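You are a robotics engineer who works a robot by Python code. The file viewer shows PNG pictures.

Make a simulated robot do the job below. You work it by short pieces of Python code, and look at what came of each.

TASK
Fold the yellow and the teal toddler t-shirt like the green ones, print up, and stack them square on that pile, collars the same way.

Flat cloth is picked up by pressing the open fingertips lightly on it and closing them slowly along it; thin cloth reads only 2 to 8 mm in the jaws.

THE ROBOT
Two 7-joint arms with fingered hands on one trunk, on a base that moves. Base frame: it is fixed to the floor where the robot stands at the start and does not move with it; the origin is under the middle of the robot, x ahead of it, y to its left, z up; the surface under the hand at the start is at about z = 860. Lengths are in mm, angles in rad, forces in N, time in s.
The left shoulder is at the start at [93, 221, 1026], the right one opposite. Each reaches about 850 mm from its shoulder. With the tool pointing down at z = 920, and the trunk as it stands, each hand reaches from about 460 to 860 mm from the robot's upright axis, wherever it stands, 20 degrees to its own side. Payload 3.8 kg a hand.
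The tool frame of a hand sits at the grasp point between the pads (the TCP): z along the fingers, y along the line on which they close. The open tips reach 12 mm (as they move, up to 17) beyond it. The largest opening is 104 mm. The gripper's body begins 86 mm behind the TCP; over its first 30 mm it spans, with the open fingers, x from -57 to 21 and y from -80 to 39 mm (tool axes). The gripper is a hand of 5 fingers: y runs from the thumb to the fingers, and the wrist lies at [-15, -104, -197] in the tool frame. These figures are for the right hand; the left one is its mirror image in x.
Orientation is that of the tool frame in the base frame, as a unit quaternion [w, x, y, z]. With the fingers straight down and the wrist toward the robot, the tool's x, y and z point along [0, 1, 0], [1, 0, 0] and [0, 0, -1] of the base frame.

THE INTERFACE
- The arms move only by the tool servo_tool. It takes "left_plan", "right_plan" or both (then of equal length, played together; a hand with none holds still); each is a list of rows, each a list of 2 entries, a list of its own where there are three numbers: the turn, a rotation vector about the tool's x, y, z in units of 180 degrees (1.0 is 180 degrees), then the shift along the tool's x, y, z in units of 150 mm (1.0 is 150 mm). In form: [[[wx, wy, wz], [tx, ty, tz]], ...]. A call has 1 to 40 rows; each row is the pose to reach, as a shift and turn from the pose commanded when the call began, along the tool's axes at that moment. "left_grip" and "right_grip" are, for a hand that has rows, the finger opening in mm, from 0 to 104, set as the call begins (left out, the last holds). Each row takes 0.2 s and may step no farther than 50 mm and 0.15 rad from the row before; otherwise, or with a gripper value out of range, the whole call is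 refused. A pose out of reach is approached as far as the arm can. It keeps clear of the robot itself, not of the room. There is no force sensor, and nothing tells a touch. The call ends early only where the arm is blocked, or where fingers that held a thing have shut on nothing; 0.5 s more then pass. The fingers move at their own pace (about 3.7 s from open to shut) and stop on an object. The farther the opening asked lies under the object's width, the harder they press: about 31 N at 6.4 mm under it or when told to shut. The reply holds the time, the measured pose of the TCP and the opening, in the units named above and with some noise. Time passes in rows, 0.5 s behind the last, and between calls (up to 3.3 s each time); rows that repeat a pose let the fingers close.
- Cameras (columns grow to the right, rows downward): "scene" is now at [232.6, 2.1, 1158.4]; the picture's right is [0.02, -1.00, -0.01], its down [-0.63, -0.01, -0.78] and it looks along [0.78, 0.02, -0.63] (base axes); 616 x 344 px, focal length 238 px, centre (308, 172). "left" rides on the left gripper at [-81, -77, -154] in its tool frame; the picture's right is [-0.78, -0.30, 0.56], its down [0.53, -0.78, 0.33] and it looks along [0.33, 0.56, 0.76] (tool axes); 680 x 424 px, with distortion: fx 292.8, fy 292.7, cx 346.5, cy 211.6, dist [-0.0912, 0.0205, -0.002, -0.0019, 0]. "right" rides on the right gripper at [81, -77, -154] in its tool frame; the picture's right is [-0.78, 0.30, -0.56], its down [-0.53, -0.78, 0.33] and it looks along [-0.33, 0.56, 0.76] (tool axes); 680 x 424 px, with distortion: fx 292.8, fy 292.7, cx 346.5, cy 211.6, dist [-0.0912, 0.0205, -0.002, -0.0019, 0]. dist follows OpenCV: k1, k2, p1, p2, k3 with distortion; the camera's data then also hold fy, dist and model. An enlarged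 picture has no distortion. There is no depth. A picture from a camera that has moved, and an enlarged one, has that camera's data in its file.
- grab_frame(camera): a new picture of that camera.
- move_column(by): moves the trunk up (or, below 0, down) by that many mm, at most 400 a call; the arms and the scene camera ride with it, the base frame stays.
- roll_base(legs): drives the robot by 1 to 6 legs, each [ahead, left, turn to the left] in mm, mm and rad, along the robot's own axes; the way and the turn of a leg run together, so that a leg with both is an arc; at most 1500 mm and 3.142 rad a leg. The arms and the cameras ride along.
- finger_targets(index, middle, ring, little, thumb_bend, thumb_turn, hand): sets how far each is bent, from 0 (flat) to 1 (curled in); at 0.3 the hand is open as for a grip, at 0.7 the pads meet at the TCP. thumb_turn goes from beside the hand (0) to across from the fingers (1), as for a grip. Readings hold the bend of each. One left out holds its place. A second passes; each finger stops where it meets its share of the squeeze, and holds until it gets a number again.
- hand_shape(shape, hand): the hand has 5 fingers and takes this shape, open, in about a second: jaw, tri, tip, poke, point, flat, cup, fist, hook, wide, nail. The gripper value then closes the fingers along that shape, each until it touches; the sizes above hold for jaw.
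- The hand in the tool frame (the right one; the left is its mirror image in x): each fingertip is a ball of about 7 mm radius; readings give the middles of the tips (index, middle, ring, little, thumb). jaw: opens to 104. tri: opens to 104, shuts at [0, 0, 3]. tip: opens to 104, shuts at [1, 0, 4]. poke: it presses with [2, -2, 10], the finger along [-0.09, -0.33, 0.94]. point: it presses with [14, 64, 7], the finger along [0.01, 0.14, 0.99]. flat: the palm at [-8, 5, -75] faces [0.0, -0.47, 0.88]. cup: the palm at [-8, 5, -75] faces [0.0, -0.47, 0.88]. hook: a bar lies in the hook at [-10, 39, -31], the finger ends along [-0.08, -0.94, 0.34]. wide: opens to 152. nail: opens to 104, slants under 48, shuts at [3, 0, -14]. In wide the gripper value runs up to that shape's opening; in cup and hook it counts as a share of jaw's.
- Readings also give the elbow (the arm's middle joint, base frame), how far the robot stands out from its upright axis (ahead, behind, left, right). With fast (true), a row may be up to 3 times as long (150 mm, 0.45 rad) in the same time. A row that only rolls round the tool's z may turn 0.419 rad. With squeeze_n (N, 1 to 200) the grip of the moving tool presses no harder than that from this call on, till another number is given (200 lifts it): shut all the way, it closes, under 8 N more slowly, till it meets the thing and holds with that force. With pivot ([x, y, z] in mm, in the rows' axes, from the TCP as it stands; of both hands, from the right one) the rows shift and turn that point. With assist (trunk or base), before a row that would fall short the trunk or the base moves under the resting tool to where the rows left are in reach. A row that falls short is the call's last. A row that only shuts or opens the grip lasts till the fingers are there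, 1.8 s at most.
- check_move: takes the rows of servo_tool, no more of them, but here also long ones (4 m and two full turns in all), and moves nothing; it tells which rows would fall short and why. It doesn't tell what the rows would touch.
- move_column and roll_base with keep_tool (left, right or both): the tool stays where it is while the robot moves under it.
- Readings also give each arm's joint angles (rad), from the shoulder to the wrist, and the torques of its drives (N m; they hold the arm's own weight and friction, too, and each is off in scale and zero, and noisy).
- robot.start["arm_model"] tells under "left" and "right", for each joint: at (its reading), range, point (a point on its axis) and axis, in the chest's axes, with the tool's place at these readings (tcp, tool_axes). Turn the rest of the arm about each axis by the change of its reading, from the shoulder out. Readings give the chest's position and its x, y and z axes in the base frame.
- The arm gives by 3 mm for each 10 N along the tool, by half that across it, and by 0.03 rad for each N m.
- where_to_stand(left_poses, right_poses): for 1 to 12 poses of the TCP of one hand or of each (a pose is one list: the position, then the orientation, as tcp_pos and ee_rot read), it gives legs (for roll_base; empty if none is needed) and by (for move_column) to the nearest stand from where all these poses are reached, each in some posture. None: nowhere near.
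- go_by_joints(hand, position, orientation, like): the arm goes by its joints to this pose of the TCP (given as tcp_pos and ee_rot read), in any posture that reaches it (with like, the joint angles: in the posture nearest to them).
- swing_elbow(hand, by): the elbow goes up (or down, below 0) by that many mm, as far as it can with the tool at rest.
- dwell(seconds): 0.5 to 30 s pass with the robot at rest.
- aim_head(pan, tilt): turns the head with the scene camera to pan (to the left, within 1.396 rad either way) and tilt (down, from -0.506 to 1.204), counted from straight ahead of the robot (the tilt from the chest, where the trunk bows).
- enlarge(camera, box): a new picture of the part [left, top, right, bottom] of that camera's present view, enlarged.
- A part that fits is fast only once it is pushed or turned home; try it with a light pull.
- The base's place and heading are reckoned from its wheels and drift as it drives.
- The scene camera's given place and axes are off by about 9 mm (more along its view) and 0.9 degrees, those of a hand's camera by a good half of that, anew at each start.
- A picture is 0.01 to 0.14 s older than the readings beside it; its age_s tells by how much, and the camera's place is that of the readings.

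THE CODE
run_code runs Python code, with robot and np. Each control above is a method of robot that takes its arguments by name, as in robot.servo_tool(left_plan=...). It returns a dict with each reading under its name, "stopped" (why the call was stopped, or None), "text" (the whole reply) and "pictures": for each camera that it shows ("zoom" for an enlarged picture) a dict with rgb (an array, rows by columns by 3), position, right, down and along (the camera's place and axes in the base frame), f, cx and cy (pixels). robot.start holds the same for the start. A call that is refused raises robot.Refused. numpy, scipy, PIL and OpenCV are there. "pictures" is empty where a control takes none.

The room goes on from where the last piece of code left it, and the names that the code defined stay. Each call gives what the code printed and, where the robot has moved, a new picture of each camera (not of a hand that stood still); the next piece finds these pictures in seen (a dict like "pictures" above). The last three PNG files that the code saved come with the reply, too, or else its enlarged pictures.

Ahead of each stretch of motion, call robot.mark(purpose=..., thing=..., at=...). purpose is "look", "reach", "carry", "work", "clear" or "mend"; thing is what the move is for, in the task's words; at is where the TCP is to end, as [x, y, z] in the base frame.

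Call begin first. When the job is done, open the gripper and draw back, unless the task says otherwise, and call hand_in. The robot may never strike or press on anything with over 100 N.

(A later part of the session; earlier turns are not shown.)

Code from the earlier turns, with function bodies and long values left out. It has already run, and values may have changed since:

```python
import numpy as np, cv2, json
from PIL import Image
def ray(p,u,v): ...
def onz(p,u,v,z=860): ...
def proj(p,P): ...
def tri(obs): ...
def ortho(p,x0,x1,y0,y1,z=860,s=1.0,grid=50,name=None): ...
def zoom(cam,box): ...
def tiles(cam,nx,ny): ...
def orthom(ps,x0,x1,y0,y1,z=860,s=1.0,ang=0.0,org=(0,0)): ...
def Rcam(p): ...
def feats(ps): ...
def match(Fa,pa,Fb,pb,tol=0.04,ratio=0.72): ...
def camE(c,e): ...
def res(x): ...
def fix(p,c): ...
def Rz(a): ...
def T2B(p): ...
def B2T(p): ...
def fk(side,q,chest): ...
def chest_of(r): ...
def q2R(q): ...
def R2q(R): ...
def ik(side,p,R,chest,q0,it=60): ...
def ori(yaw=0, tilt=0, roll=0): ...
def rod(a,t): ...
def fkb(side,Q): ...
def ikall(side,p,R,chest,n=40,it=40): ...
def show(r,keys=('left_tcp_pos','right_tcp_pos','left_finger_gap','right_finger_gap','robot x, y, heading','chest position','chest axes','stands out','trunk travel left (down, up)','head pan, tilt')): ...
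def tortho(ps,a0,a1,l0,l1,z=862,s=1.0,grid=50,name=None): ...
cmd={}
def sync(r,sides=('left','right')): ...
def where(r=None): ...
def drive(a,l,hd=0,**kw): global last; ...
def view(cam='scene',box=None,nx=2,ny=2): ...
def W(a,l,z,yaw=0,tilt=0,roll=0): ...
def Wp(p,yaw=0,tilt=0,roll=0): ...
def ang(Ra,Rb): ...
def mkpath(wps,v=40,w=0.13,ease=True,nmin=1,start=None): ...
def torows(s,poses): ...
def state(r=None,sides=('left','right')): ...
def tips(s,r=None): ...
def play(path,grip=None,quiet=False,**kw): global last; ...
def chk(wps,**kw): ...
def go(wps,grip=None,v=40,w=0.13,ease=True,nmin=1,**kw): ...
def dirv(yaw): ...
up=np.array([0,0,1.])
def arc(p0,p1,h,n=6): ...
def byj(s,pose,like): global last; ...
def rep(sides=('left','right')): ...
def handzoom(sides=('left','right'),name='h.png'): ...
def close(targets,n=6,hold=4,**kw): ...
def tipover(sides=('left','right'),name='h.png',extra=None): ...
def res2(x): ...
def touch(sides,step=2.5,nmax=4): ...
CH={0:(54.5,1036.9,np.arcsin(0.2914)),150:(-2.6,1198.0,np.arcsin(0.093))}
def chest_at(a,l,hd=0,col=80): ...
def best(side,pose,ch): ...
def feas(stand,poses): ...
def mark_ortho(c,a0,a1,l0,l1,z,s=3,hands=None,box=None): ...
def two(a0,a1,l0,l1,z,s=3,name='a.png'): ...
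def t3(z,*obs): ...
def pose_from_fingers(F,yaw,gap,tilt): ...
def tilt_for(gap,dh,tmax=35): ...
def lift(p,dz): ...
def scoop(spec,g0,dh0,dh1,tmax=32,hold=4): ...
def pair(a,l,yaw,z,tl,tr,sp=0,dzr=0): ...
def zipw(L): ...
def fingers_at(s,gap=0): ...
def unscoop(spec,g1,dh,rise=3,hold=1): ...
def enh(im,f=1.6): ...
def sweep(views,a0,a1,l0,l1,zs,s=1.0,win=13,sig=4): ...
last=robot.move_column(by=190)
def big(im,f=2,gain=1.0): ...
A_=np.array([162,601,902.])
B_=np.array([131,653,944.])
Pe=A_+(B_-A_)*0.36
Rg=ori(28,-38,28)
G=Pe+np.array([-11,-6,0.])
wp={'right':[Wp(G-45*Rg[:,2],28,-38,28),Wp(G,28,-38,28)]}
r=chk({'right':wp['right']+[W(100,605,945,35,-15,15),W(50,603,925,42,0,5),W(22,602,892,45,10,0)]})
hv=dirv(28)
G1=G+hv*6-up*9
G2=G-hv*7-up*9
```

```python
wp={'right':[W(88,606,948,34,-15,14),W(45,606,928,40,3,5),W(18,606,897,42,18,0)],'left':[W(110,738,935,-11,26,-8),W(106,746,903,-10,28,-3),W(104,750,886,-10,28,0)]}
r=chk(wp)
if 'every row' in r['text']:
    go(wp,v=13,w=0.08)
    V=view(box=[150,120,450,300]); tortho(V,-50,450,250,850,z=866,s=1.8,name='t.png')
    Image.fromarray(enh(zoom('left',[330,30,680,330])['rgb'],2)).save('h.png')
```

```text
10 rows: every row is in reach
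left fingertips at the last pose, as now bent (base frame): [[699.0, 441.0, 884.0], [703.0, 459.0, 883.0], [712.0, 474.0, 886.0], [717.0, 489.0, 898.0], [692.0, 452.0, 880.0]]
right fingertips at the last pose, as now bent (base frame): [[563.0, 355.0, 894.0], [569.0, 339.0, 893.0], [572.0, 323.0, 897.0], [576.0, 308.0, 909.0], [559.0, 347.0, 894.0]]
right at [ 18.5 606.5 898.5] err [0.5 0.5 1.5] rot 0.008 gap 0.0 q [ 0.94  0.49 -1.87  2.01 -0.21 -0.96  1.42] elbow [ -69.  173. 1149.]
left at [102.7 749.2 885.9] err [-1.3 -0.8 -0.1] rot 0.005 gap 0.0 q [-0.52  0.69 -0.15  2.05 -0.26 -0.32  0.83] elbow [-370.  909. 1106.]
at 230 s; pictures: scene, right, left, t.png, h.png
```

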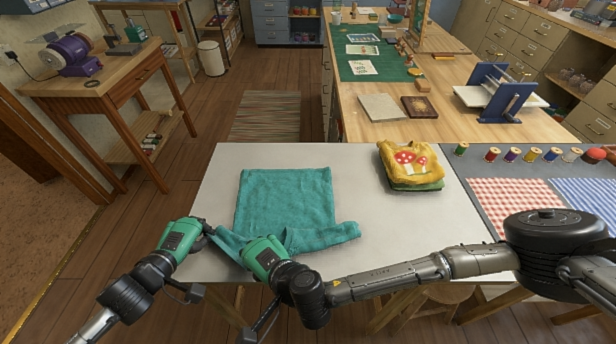

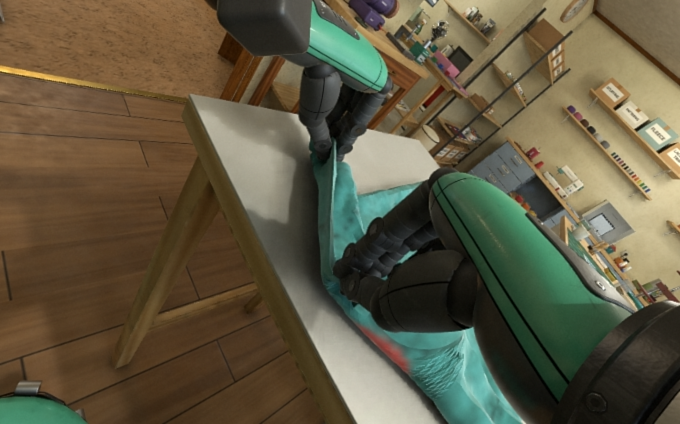

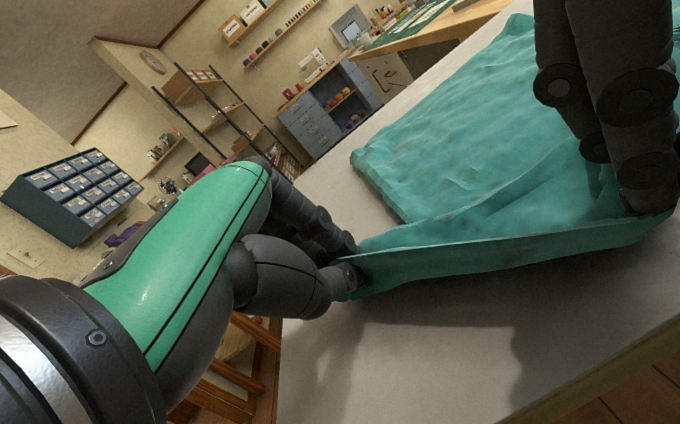

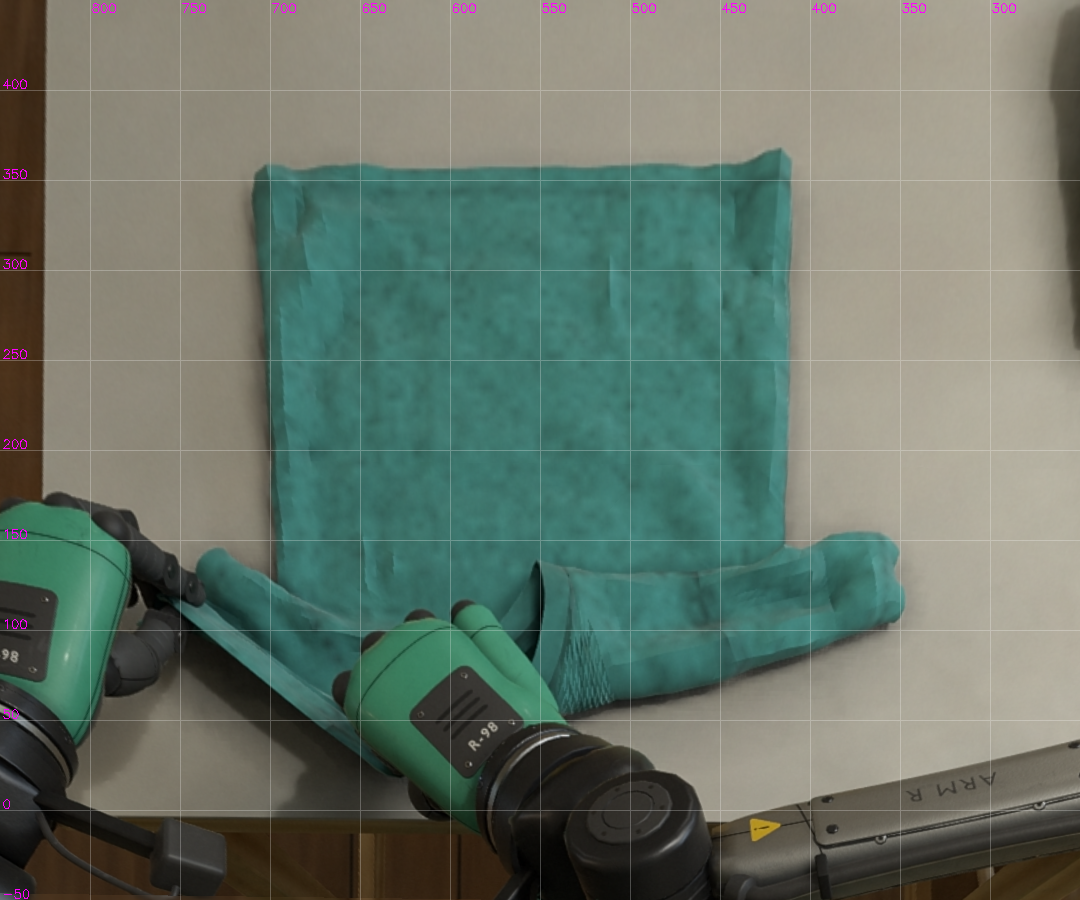

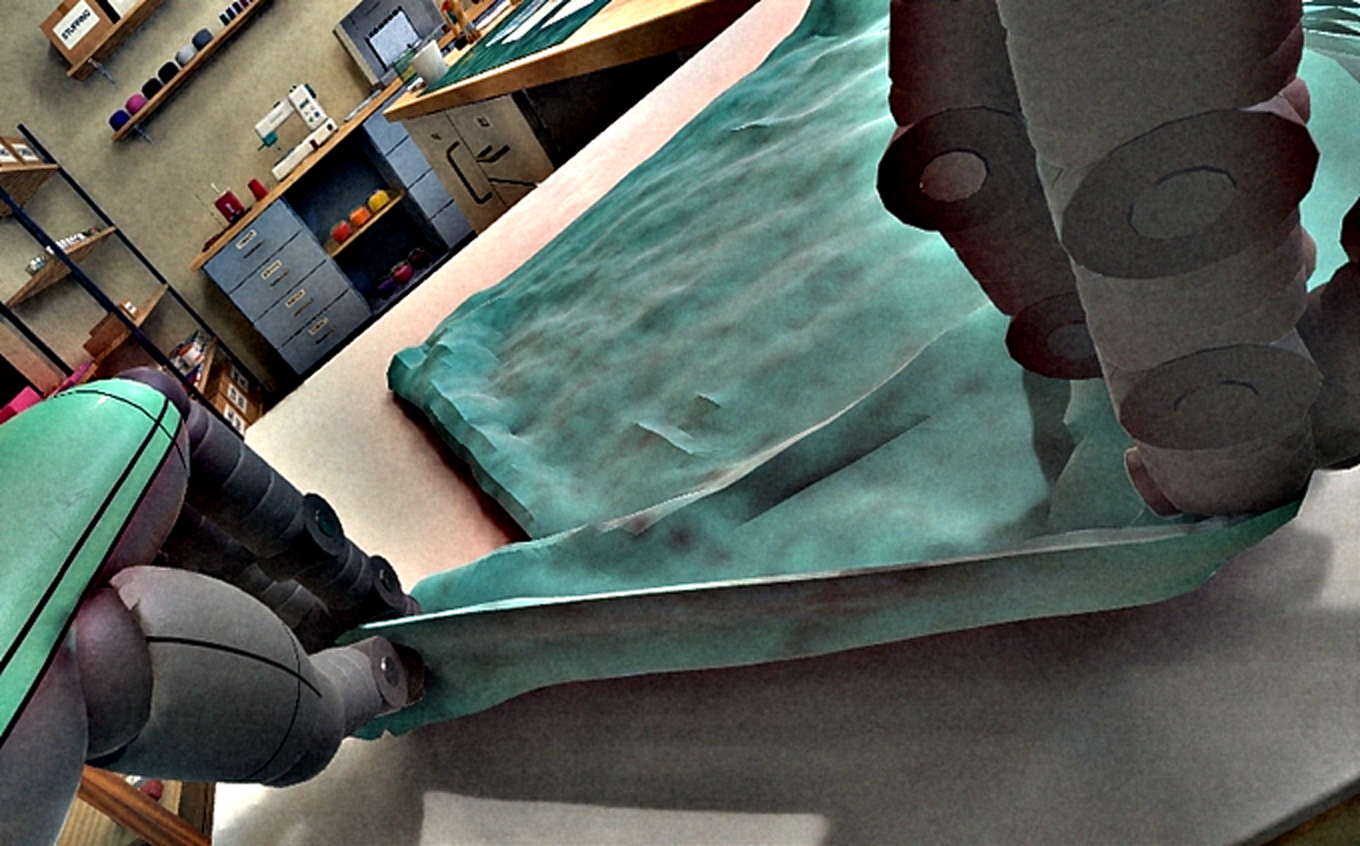

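```python
wp={'right':[W(-8,626,886,55,18,0)],'left':[W(76,766,884,-12,28,0)]}
w2={'right':[W(-14,622,892,55,18,0),W(-24,616,900,55,14,0)],'left':[W(73,769,889,-12,28,0),W(64,778,896,-14,22,0)]}
w3={'right':[W(-15,590,950,50,5,0),W(60,500,985,40,-10,0)],'left':[W(70,790,945,-18,10,0),W(150,800,1000,-30,0,0)]}
r=chk({s:wp[s]+w2[s]+w3[s] for s in wp})
if 'every row' in r['text']:
    go(wp,v=8,w=0.06)
    robot.mark(purpose='clear',thing='teal t-shirt',at=list(T2B([60,500,985])))
    go(w2,v=3.5,w=0.05,ease=False,nmin=6,grip=30,quiet=True)
    go(w3,v=25,w=0.1)
    V=view(box=[150,120,450,300]); tortho(V,-50,450,250,850,z=866,s=1.8,name='t.png')
    Image.fromarray(enh(zoom('right',[100,60,460,400])['rgb'],2)).save('h.png')
```

```text
10 rows: every row is in reach
left fingertips at the last pose, as now bent (base frame): [[756.0, 471.0, 995.0], [766.0, 486.0, 997.0], [781.0, 496.0, 1000.0], [794.0, 504.0, 1012.0], [753.0, 484.0, 997.0]]
right fingertips at the last pose, as now bent (base frame): [[561.0, 241.0, 981.0], [566.0, 224.0, 980.0], [570.0, 209.0, 985.0], [579.0, 195.0, 996.0], [558.0, 231.0, 984.0]]
right at [ -7.  626.1 887.5] err [1.  0.1 1.5] rot 0.012 gap 0.0 q [ 0.97  0.47 -1.92  1.98 -0.2  -0.75  1.34] elbow [ -63.  177. 1154.]
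left at [ 75.8 764.9 884.2] err [-0.2 -1.1  0.2] rot 0.006 gap 0.0 q [-0.65  0.71 -0.05  2.08 -0.26 -0.22  0.84] elbow [-394.  917. 1125.]
right at [ 59.7 499.2 984.9] err [-0.3 -0.8 -0.1] rot 0.007 gap 29.6 q [ 1.46  0.66 -1.84  2.11  0.91 -1.02  0.95] elbow [ -35.  129. 1283.]
left at [ 150.5  799.1 1000.3] err [ 0.5 -0.9  0.3] rot 0.006 gap 31.2 q [-0.88  1.89  0.42  1.97  1.44 -0.4   0.19] elbow [-181. 1000. 1365.]
at 236 s; pictures: scene, right, left, t.png, h.png
```

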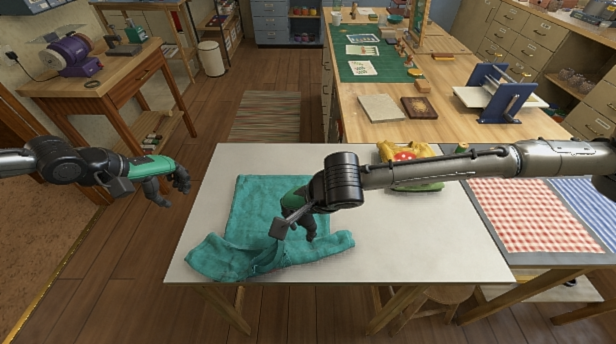

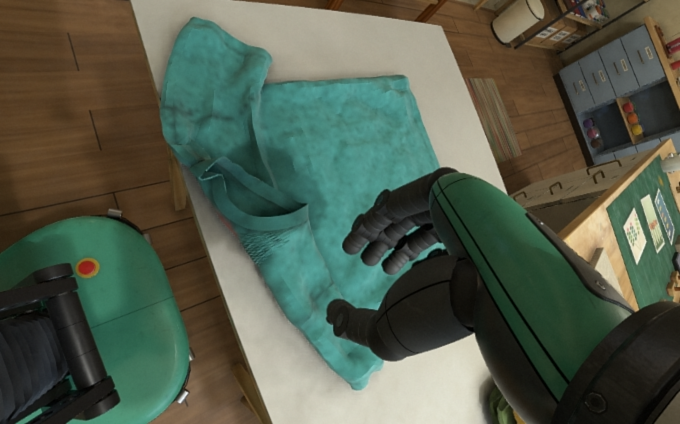

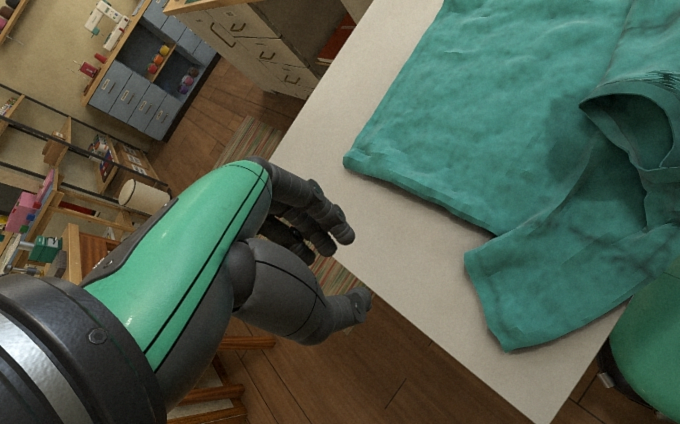

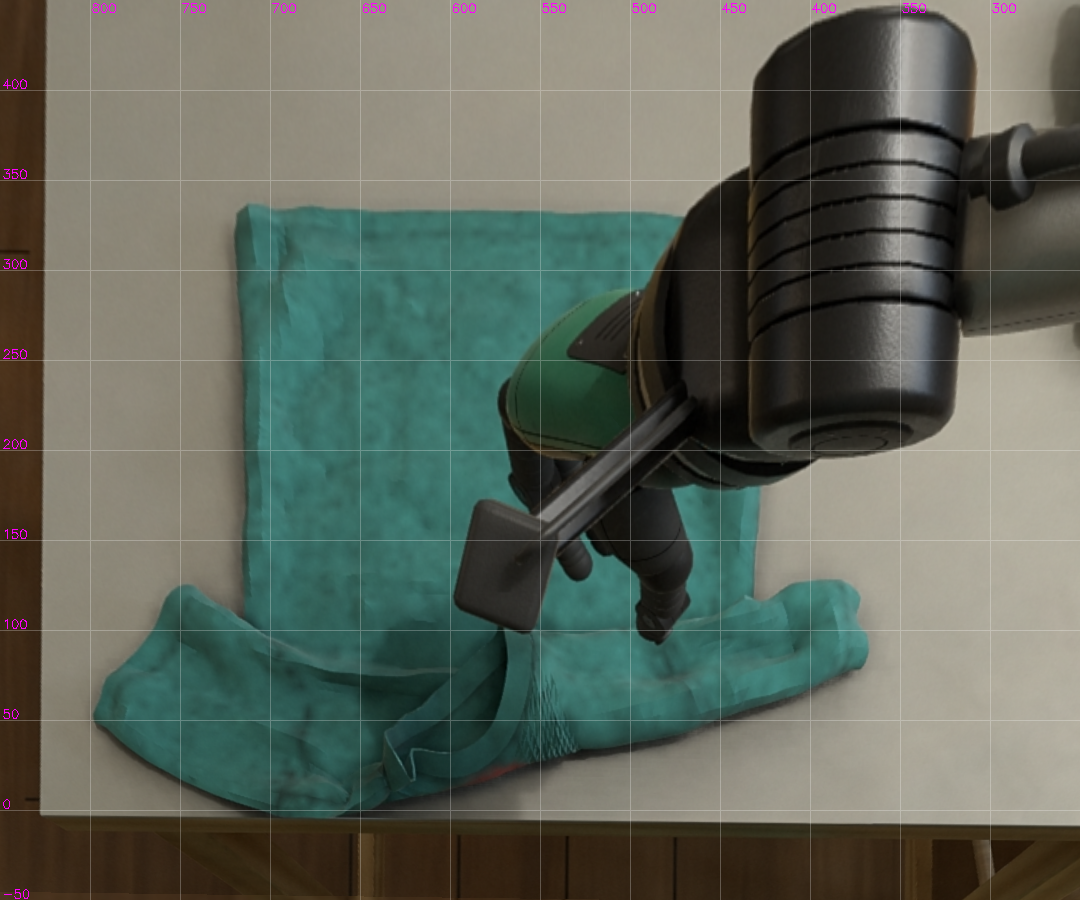

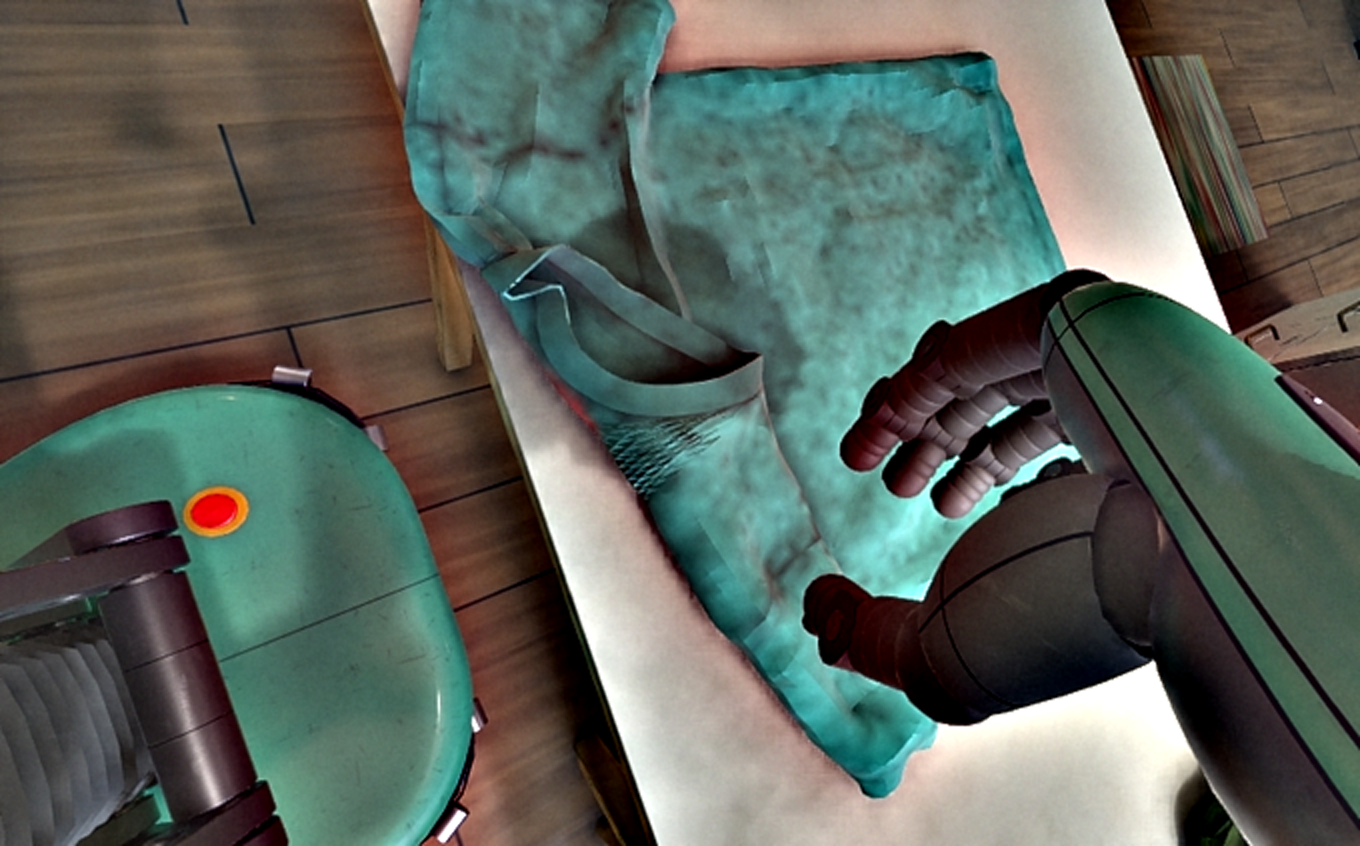

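```python
tp=W(305,705,975,-72,5); b=best('left',tp,chest_of(last)); print(b)
print(best('left',W(312,705,872,-72,5),chest_of(last)),best('right',W(312,440,872,72,5),chest_of(last)))
robot.mark(purpose='mend',thing='teal t-shirt, hem corners, to lay it out again',at=list(tp[0]))
byj('left',tp,[float(x) for x in b[1]])
wp={'right':[W(170,465,1000,58,-2),W(305,440,965,72,5)]}
r=chk(wp)
if 'every row' in r['text']: go(wp,v=35,grip=38)
V=view(box=[150,120,450,300]); tortho(V,-50,450,250,850,z=866,s=1.8,name='t.png')
Image.fromarray(np.hstack([mark_ortho('left',200,400,600,800,866,s=3),mark_ortho('right',200,400,350,550,866,s=3)])).save('a.png')
```

```text
(np.float64(0.7928639443373046), array([ 1.092,  0.556, -1.045,  0.828,  1.796, -1.162, -1.254]))
None None
None
left at [305.6 704.3 975.1] err [ 0.6 -0.7  0.1] rot 0.004 gap 31.2 q [ 1.07  0.54 -0.96  0.83  1.72 -1.2  -1.24] elbow [ -42.  856. 1203.]
8 rows: every row is in reach
right fingertips at the last pose, as now bent (base frame): [[776.0, 108.0, 963.0], [789.0, 97.0, 963.0], [801.0, 86.0, 967.0], [813.0, 76.0, 979.0], [751.0, 69.0, 960.0]]
right at [304.5 439.  964.8] err [-0.5 -1.  -0.2] rot 0.002 gap 36.9 q [ 1.25  0.4  -1.47  0.88  2.   -0.89 -1.07] elbow [ -15.  198. 1230.]
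at 243 s; pictures: scene, right, left, t.png, a.png
```

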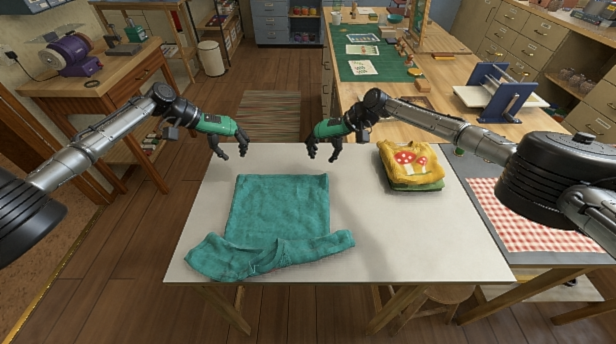

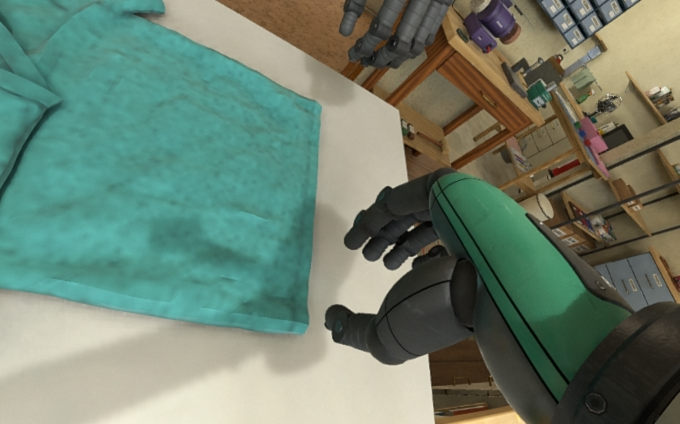

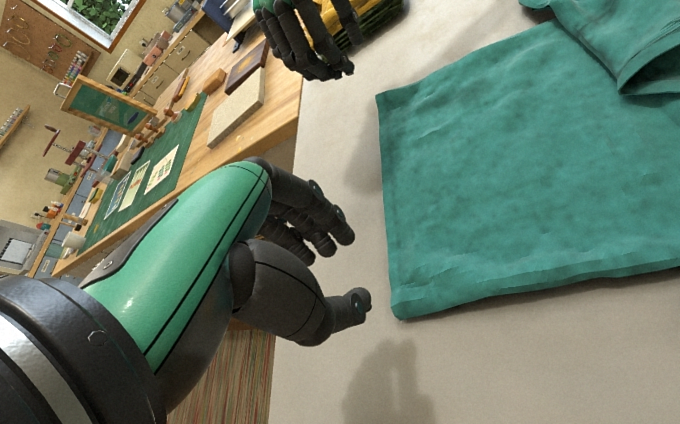

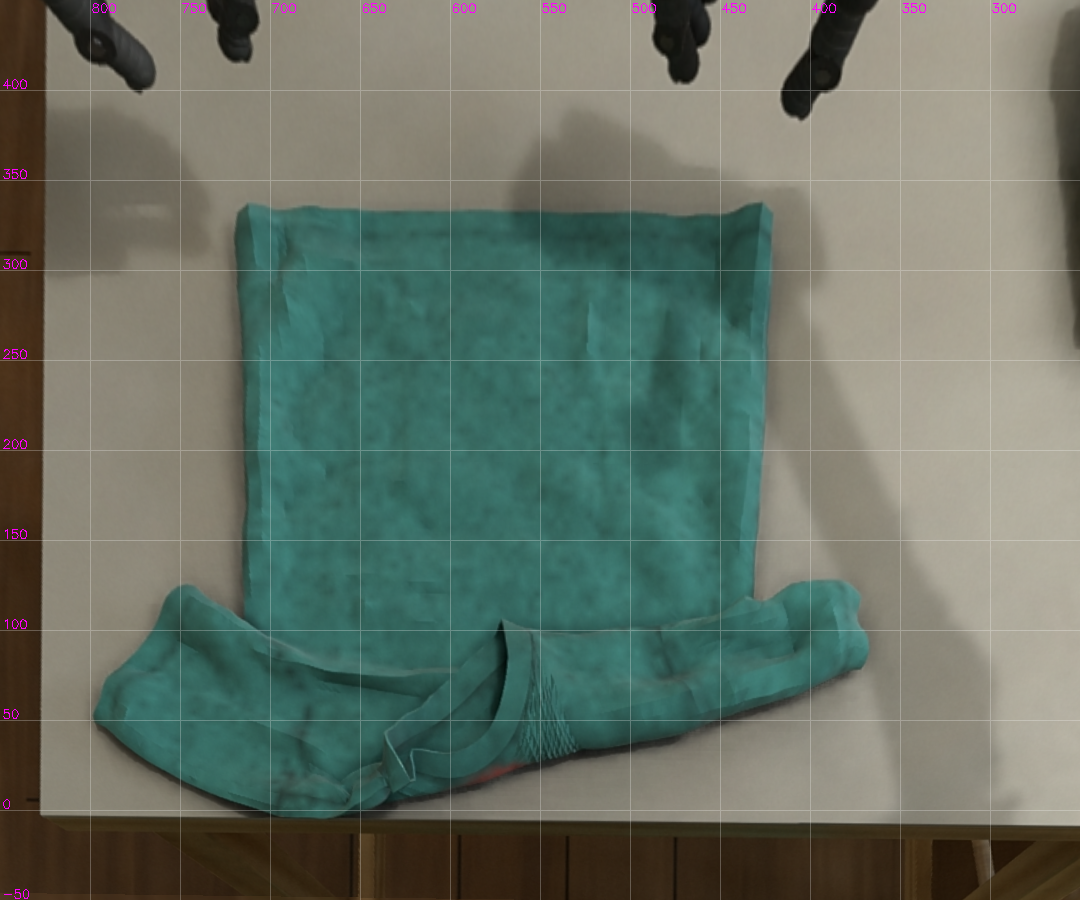

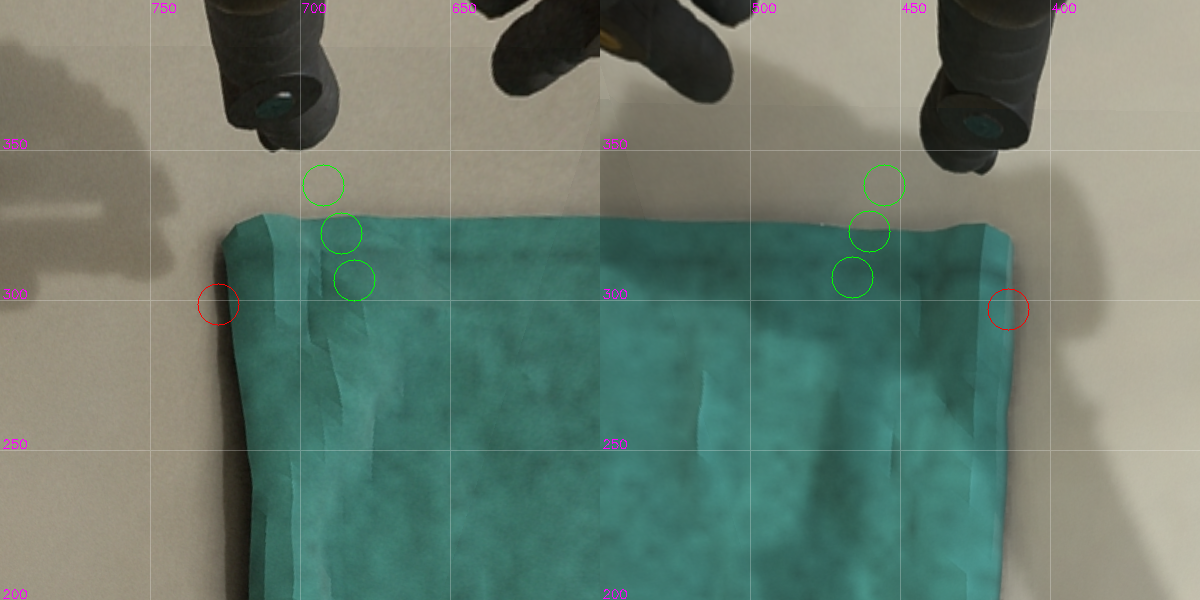

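```python
last=robot.move_column(by=-68); sync(last); state()
x,y,h=last['robot x, y, heading']; cpn,cRn=chest_of(last); loc=Rz(-h)@(cpn-np.array([x,y,0])); CH[202]=(loc[0]+1.3,loc[2],np.arcsin(-cRn[2,0]))
gL=np.array([301,709,0.]); gR=np.array([298,426,0.])
wp={'left':[Wp(gL+up*888,-78,5),Wp(gL+up*872,-78,5)],'right':[Wp(gR+up*886,78,5),Wp(gR+up*871,78,5)]}
r=chk(wp)
def settle():
    need=[s for s in cmd if last[s+'_tcp_pos'][2]-cmd[s][0][2]<1.3]
    if need: touch(need,nmax=3)
    state(); rep()
if 'every row' in r['text']:
    go(wp,v=9,grip=38); settle(); handzoom()
```

```text
left at [305.2 705.1 907.6] err [0. 0. 0.] rot 0.0 gap 31.2 q [ 0.9   0.43 -0.47  0.94  1.31 -1.38 -1.21] elbow [ -47.  837. 1090.]
right at [305.1 439.1 898.2] err [0. 0. 0.] rot 0.0 gap 36.9 q [ 0.97  0.31 -0.76  0.97  1.35 -1.17 -0.99] elbow [ -30.  216. 1093.]
3 rows: every row is in reach
left fingertips at the last pose, as now bent (base frame): [[854.0, 317.0, 869.0], [871.0, 314.0, 869.0], [887.0, 312.0, 873.0], [902.0, 307.0, 885.0], [868.0, 360.0, 866.0]]
right fingertips at the last pose, as now bent (base frame): [[764.0, 102.0, 868.0], [778.0, 93.0, 868.0], [791.0, 83.0, 872.0], [805.0, 75.0, 884.0], [739.0, 55.0, 864.0]]
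left at [300.4 708.7 871.8] err [-0.6 -0.3 -0.2] rot 0.004 gap 37.7 q [ 0.94  0.38 -0.48  0.74  1.33 -1.39 -1.42] elbow [ -36.  822. 1095.]
right at [297.6 425.9 872.4] err [-0.4 -0.1  1.4] rot 0.006 gap 37.2 q [ 0.96  0.29 -0.75  0.86  1.4  -1.2  -1.18] elbow [ -30.  222. 1092.]
{'left': (1.7, 870.1, 15.33)}
{'left': (-0.1, 870.2, 12.29)}
left at [301.1 708.7 870.2] err [ 0.1 -0.3  3.2] rot 0.002 gap 38.2 q [ 0.95  0.37 -0.48  0.72  1.32 -1.38 -1.43] elbow [ -36.  820. 1096.]
right at [297.2 425.8 872.4] err [-0.8 -0.2  1.4] rot 0.004 gap 37.2 q [ 0.96  0.29 -0.75  0.86  1.4  -1.2  -1.18] elbow [ -31.  222. 1091.]
left [0.56, 0.55, 0.56, 0.55, 0.55, 1.0] [12.29, 2.06, 2.48, 3.83, 0.16, 0.48, -0.09]
[[301.0, 681.4, 868.0], [317.2, 685.2, 868.5], [295.5, 734.5, 865.1]]
right [0.55, 0.55, 0.56, 0.55, 0.56, 1.0] [14.24, 2.51, 4.79, 7.42, 0.56, 0.45, 0.12]
[[297.2, 452.7, 871.2], [313.1, 448.7, 871.0], [292.0, 399.9, 867.1]]
at 247 s; pictures: scene, right, left, h.png
```

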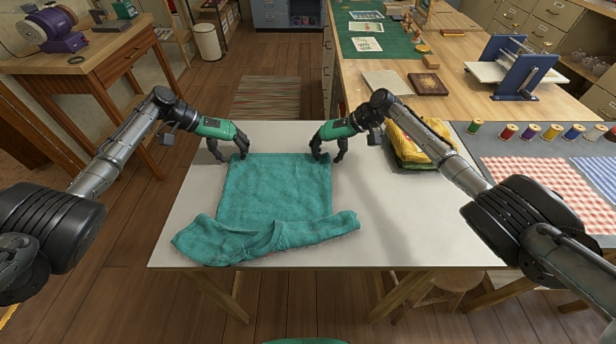

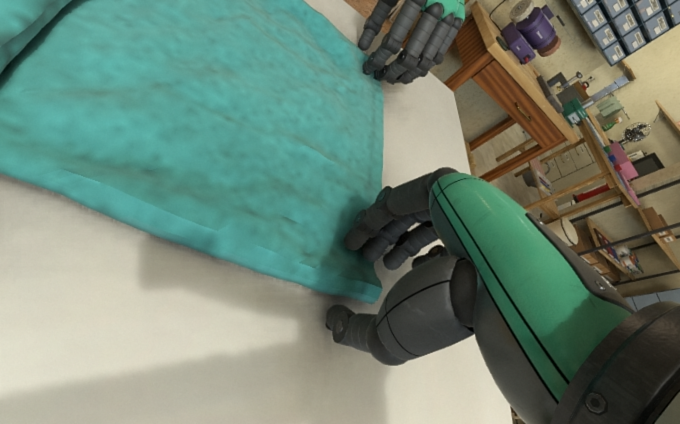

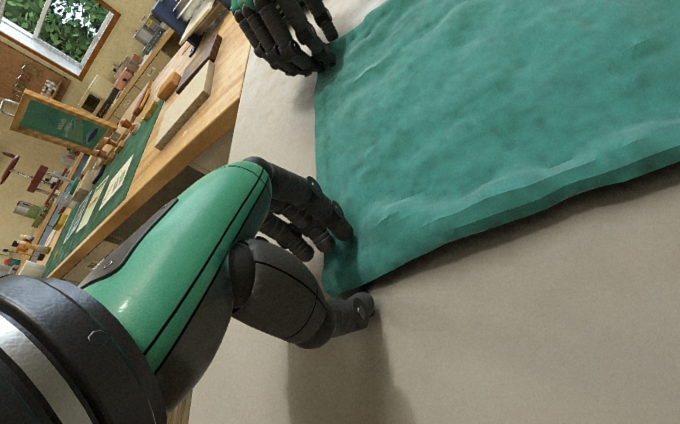

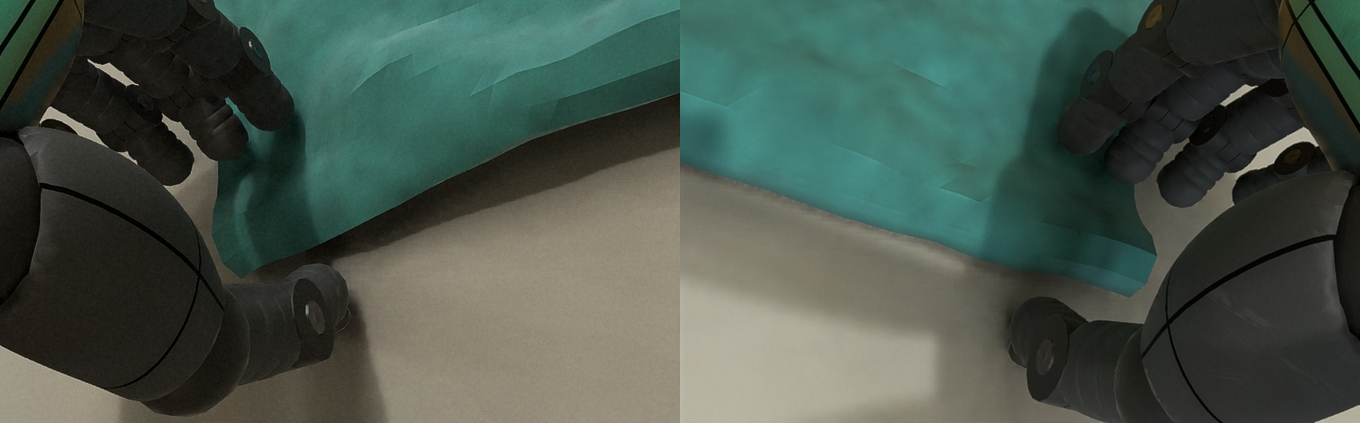

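```python
gL2=gL+dirv(-78)*16; gR2=gR+dirv(78)*16
close({'left':Wp(gL2+up*868,-78,6),'right':Wp(gR2+up*870.5,78,6)},n=6,hold=4); print(gL2,gR2)
def hem(a,c,z,roll,sep=256,yaw=78,tilt=5): return W(a,c+sep/2,z,-yaw,tilt,roll),W(a,c-sep/2,z,yaw,tilt,-roll)
wp=zipw([hem(296,567,910,6,254),hem(240,562,1020,22),hem(160,552,1150,35),hem(85,540,1260,38),hem(50,535,1320,35)])
r=chk(wp)
if 'every row' in r['text']:
    go({s:x[:1] for s,x in wp.items()},v=12,w=0.06,quiet=True); handzoom()
```

```text
left at [304.3 694.4 869.1] err [-0.   1.   1.1] rot 0.004 gap 0.0 q [ 0.95  0.35 -0.48  0.72  1.32 -1.37 -1.42] elbow [ -34.  813. 1095.]
right at [301.3 442.3 871.3] err [-0.   0.6  0.8] rot 0.005 gap 0.0 q [ 0.98  0.25 -0.75  0.82  1.4  -1.18 -1.19] elbow [ -26.  233. 1093.]
[304.327 693.35    0.   ] [301.327 441.65    0.   ]
15 rows: every row is in reach
left fingertips at the last pose, as now bent (base frame): [[611.0, 385.0, 1313.0], [626.0, 388.0, 1323.0], [637.0, 387.0, 1336.0], [643.0, 386.0, 1354.0], [617.0, 395.0, 1317.0]]
right fingertips at the last pose, as now bent (base frame): [[516.0, 157.0, 1311.0], [526.0, 149.0, 1321.0], [534.0, 139.0, 1333.0], [539.0, 137.0, 1353.0], [514.0, 145.0, 1315.0]]
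at 252 s; pictures: scene, right, left, h.png
```

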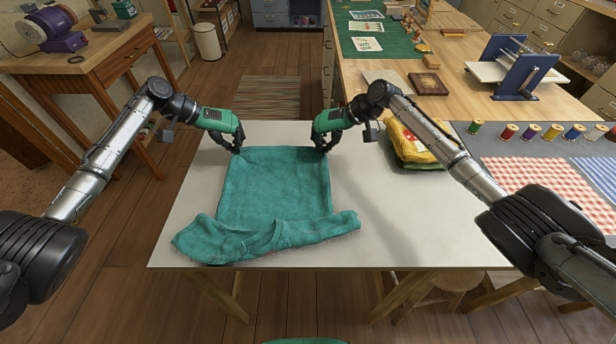

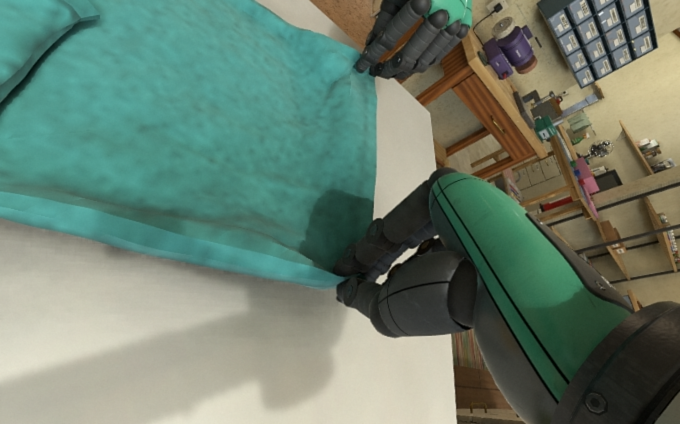

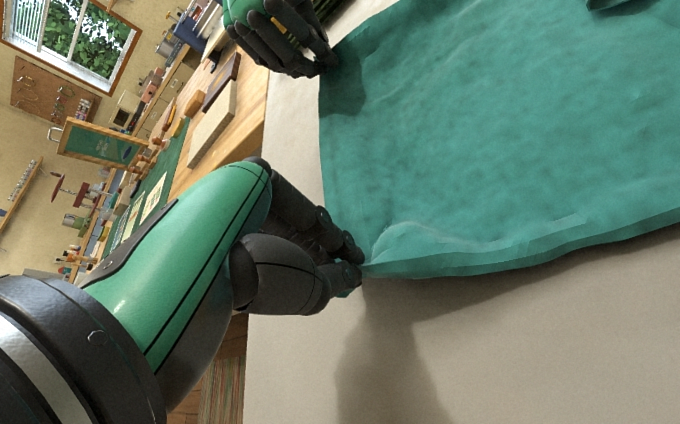

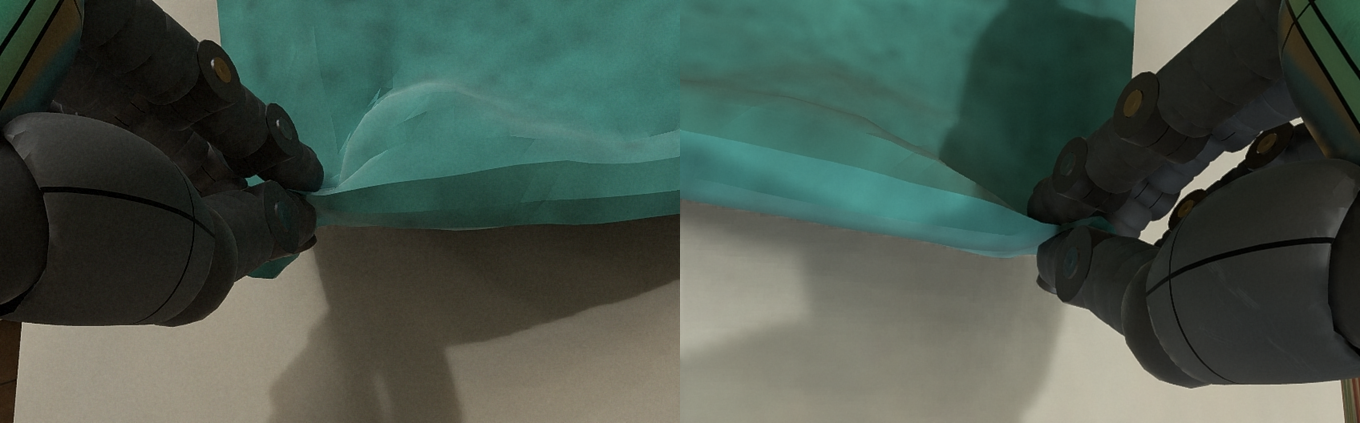

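```python
import inspect
print(where())
rep()
for s in wp:
    print(s, len(wp[s]))
```

```text
(np.float64(-292.9601951845466), np.float64(504.50324482349197), np.float64(-0.028647889756541187))
left [0.68, 0.71, 0.72, 0.72, 0.7, 1.0] [15.47, 3.52, 4.98, 5.63, 0.83, 0.49, 0.02]
[[291.2, 687.6, 903.9], [308.5, 696.4, 905.5], [295.1, 699.0, 904.1]]
right [0.7, 0.71, 0.72, 0.72, 0.7, 1.0] [15.31, 2.66, 7.44, 7.49, 0.66, 0.62, 0.04]
[[290.5, 443.8, 904.1], [306.6, 440.3, 904.6], [295.3, 432.2, 904.2]]
left 5
right 5
at 252 s; pictures: none, as the robot has not moved
```

```python
robot.mark(purpose='mend',thing='teal t-shirt',at=list(T2B([50,535,1320])))
go({s:x[1:] for s,x in wp.items()},v=22,w=0.08)
state(); rep()
```

```text
left at [  50.6  662.9 1319.6] err [ 0.6 -0.1 -0.4] rot 0.005 gap 0.0 q [ 1.28  0.87 -0.22  2.31  1.63 -1.74 -0.27] elbow [ -78.  947. 1211.]
right at [  49.1  407.3 1318.3] err [-0.9  0.3 -1.7] rot 0.006 gap 0.0 q [ 1.42  0.73 -0.42  2.32  1.51 -1.74 -0.13] elbow [ -44.   99. 1230.]
left at [  50.6  662.9 1319.6] err [ 0.6 -0.1 -0.4] rot 0.005 gap 0.0 q [ 1.28  0.87 -0.22  2.31  1.63 -1.74 -0.27] elbow [ -78.  947. 1211.]
right at [  49.1  407.3 1318.3] err [-0.9  0.3 -1.7] rot 0.006 gap 0.0 q [ 1.42  0.73 -0.42  2.32  1.51 -1.74 -0.13] elbow [ -44.   99. 1230.]
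left [0.67, 0.71, 0.72, 0.72, 0.7, 1.0] [9.49, 1.94, 4.25, -3.17, -0.49, 0.67, 0.05]
[[49.1, 656.9, 1312.7], [63.0, 665.8, 1323.1], [51.4, 668.0, 1316.2]]
right [0.7, 0.71, 0.72, 0.72, 0.7, 1.0] [9.67, 2.41, 6.4, -1.5, -0.77, 0.87, -0.02]
[[47.2, 410.1, 1311.8], [60.8, 406.4, 1320.2], [50.5, 398.6, 1315.3]]
at 258 s; pictures: scene, right, left
```

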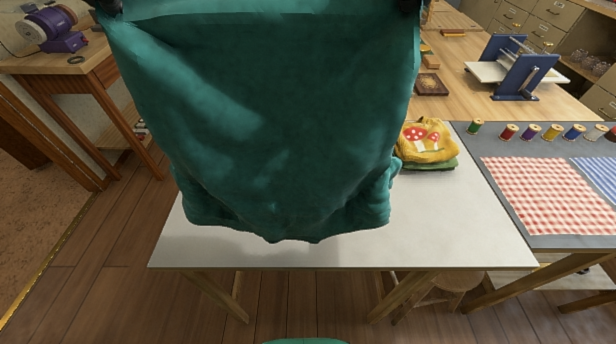

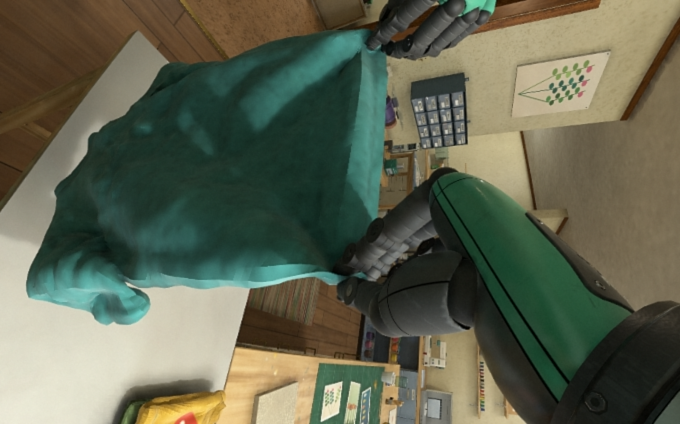

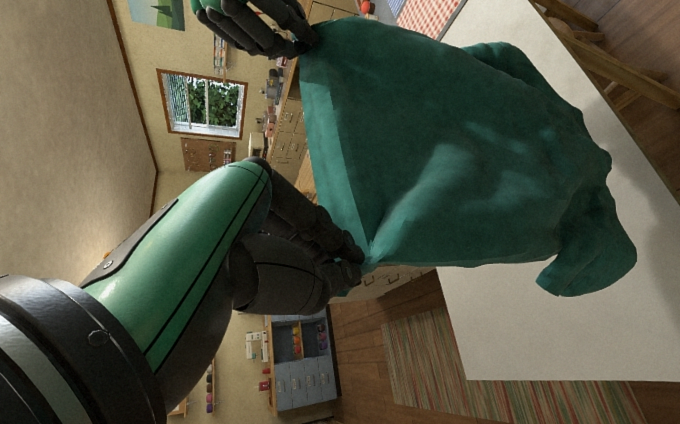

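```python
state()
z1=zoom('scene',[160,120,440,270])
z2=zoom('right',[0,120,260,380])
z3=zoom('left',[440,60,680,320])
Image.fromarray(big(z1['rgb'],1,1.6) if False else np.clip(z1['rgb']*1.7,0,255).astype(np.uint8)).save('s.png')
Image.fromarray(np.clip(np.rot90(z2['rgb'],1)*1.5,0,255).astype(np.uint8)).save('r.png')
Image.fromarray(np.clip(np.rot90(z3['rgb'],-1)*1.7,0,255).astype(np.uint8)).save('l.png')
```

```text
left at [  50.6  662.9 1319.6] err [ 0.6 -0.1 -0.4] rot 0.005 gap 0.0 q [ 1.28  0.87 -0.22  2.31  1.63 -1.74 -0.27] elbow [ -78.  947. 1211.]
right at [  49.1  407.3 1318.3] err [-0.9  0.3 -1.7] rot 0.006 gap 0.0 q [ 1.42  0.73 -0.42  2.32  1.51 -1.74 -0.13] elbow [ -44.   99. 1230.]
at 259 s; pictures: s.png, r.png, l.png
```

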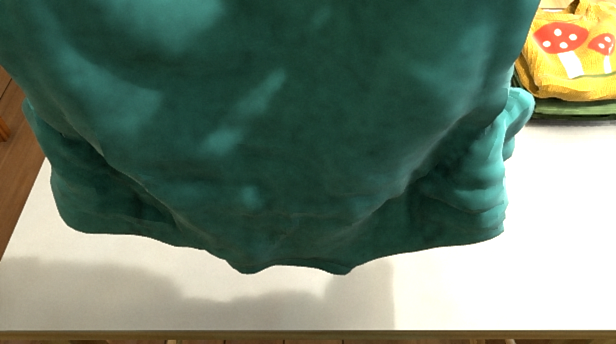

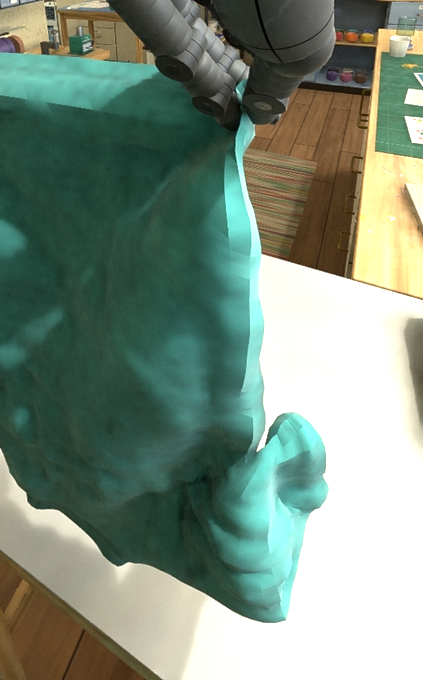

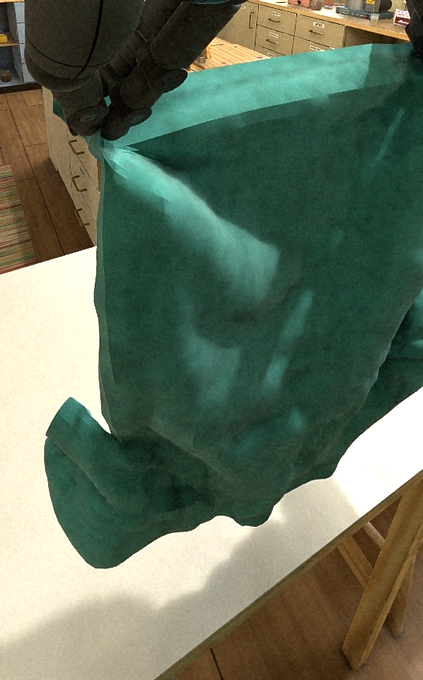

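```python
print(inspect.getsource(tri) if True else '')
S=fix(robot.grab_frame(camera='scene')['pictures']['scene'],'scene'); Rr=fix(robot.grab_frame(camera='right')['pictures']['right'],'right'); L=fix(robot.grab_frame(camera='left')['pictures']['left'],'left')
for n,o in {'collarR':[(S,317,242),(Rr,58,190)],'collarL':[(S,273,241),(L,610,157)],'collarL2':[(S,273,241),(Rr,92,133)],'collarR2':[(S,317,242),(L,583,110)],'sleeveR low':[(S,388,226),(Rr,28,295)],'sleeveL low':[(S,189,223),(L,636,255)],'cuffR':[(S,397,160),(Rr,150,297)],'cuffL':[(S,170,165),(L,538,278)]}.items():
    r=tri(o); print(n,r)
```

```text
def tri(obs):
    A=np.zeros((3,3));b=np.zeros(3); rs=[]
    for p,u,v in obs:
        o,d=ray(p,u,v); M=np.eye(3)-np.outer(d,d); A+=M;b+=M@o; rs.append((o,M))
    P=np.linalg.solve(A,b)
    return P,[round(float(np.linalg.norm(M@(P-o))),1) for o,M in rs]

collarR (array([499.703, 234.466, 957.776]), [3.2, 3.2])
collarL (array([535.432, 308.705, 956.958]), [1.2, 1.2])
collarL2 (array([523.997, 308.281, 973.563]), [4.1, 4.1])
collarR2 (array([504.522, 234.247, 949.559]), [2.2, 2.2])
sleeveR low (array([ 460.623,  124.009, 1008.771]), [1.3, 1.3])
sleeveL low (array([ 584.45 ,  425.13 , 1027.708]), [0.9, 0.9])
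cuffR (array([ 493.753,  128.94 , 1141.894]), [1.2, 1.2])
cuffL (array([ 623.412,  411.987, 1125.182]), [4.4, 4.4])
at 259 s; pictures: none, as the robot has not moved
```

```python
zsR=fix(zoom('scene',[340,140,430,240]),'scene'); zrR=fix(zoom('right',[10,220,180,340]),'right')
zsL=fix(zoom('scene',[150,140,240,240]),'scene'); zlL=fix(zoom('left',[510,190,660,310]),'left')
def gg(p,g=1.6): 
    im=np.clip(p['rgb']*g,0,255).astype(np.uint8).copy()
    for x in range(0,im.shape[1],100): cv2.putText(im,str(x),(x,10),0,0.4,(255,0,255),1); cv2.line(im,(x,0),(x,6),(255,0,255),1)
    for y in range(0,im.shape[0],100): cv2.putText(im,str(y),(0,y+10),0,0.4,(255,0,255),1); cv2.line(im,(0,y),(6,y),(255,0,255),1)
    return im
print([p['rgb'].shape for p in (zsR,zrR,zsL,zlL)])
Image.fromarray(np.vstack([gg(zsR,1.8),gg(zsL,2.4)])).save('s.png')
Image.fromarray(gg(zrR,1.3)).save('r.png'); Image.fromarray(gg(zlL,2)).save('l.png')
for p in (zsR,zrR,zlL): print(B2T(p['position']))
```

```text
[(344, 616, 3), (423, 680, 3), (344, 616, 3), (423, 680, 3)]
[-182.823  498.519 1369.802]
[-127.687  362.998 1389.024]
[-122.513  713.296 1394.828]
at 259 s; pictures: s.png, r.png, l.png
```

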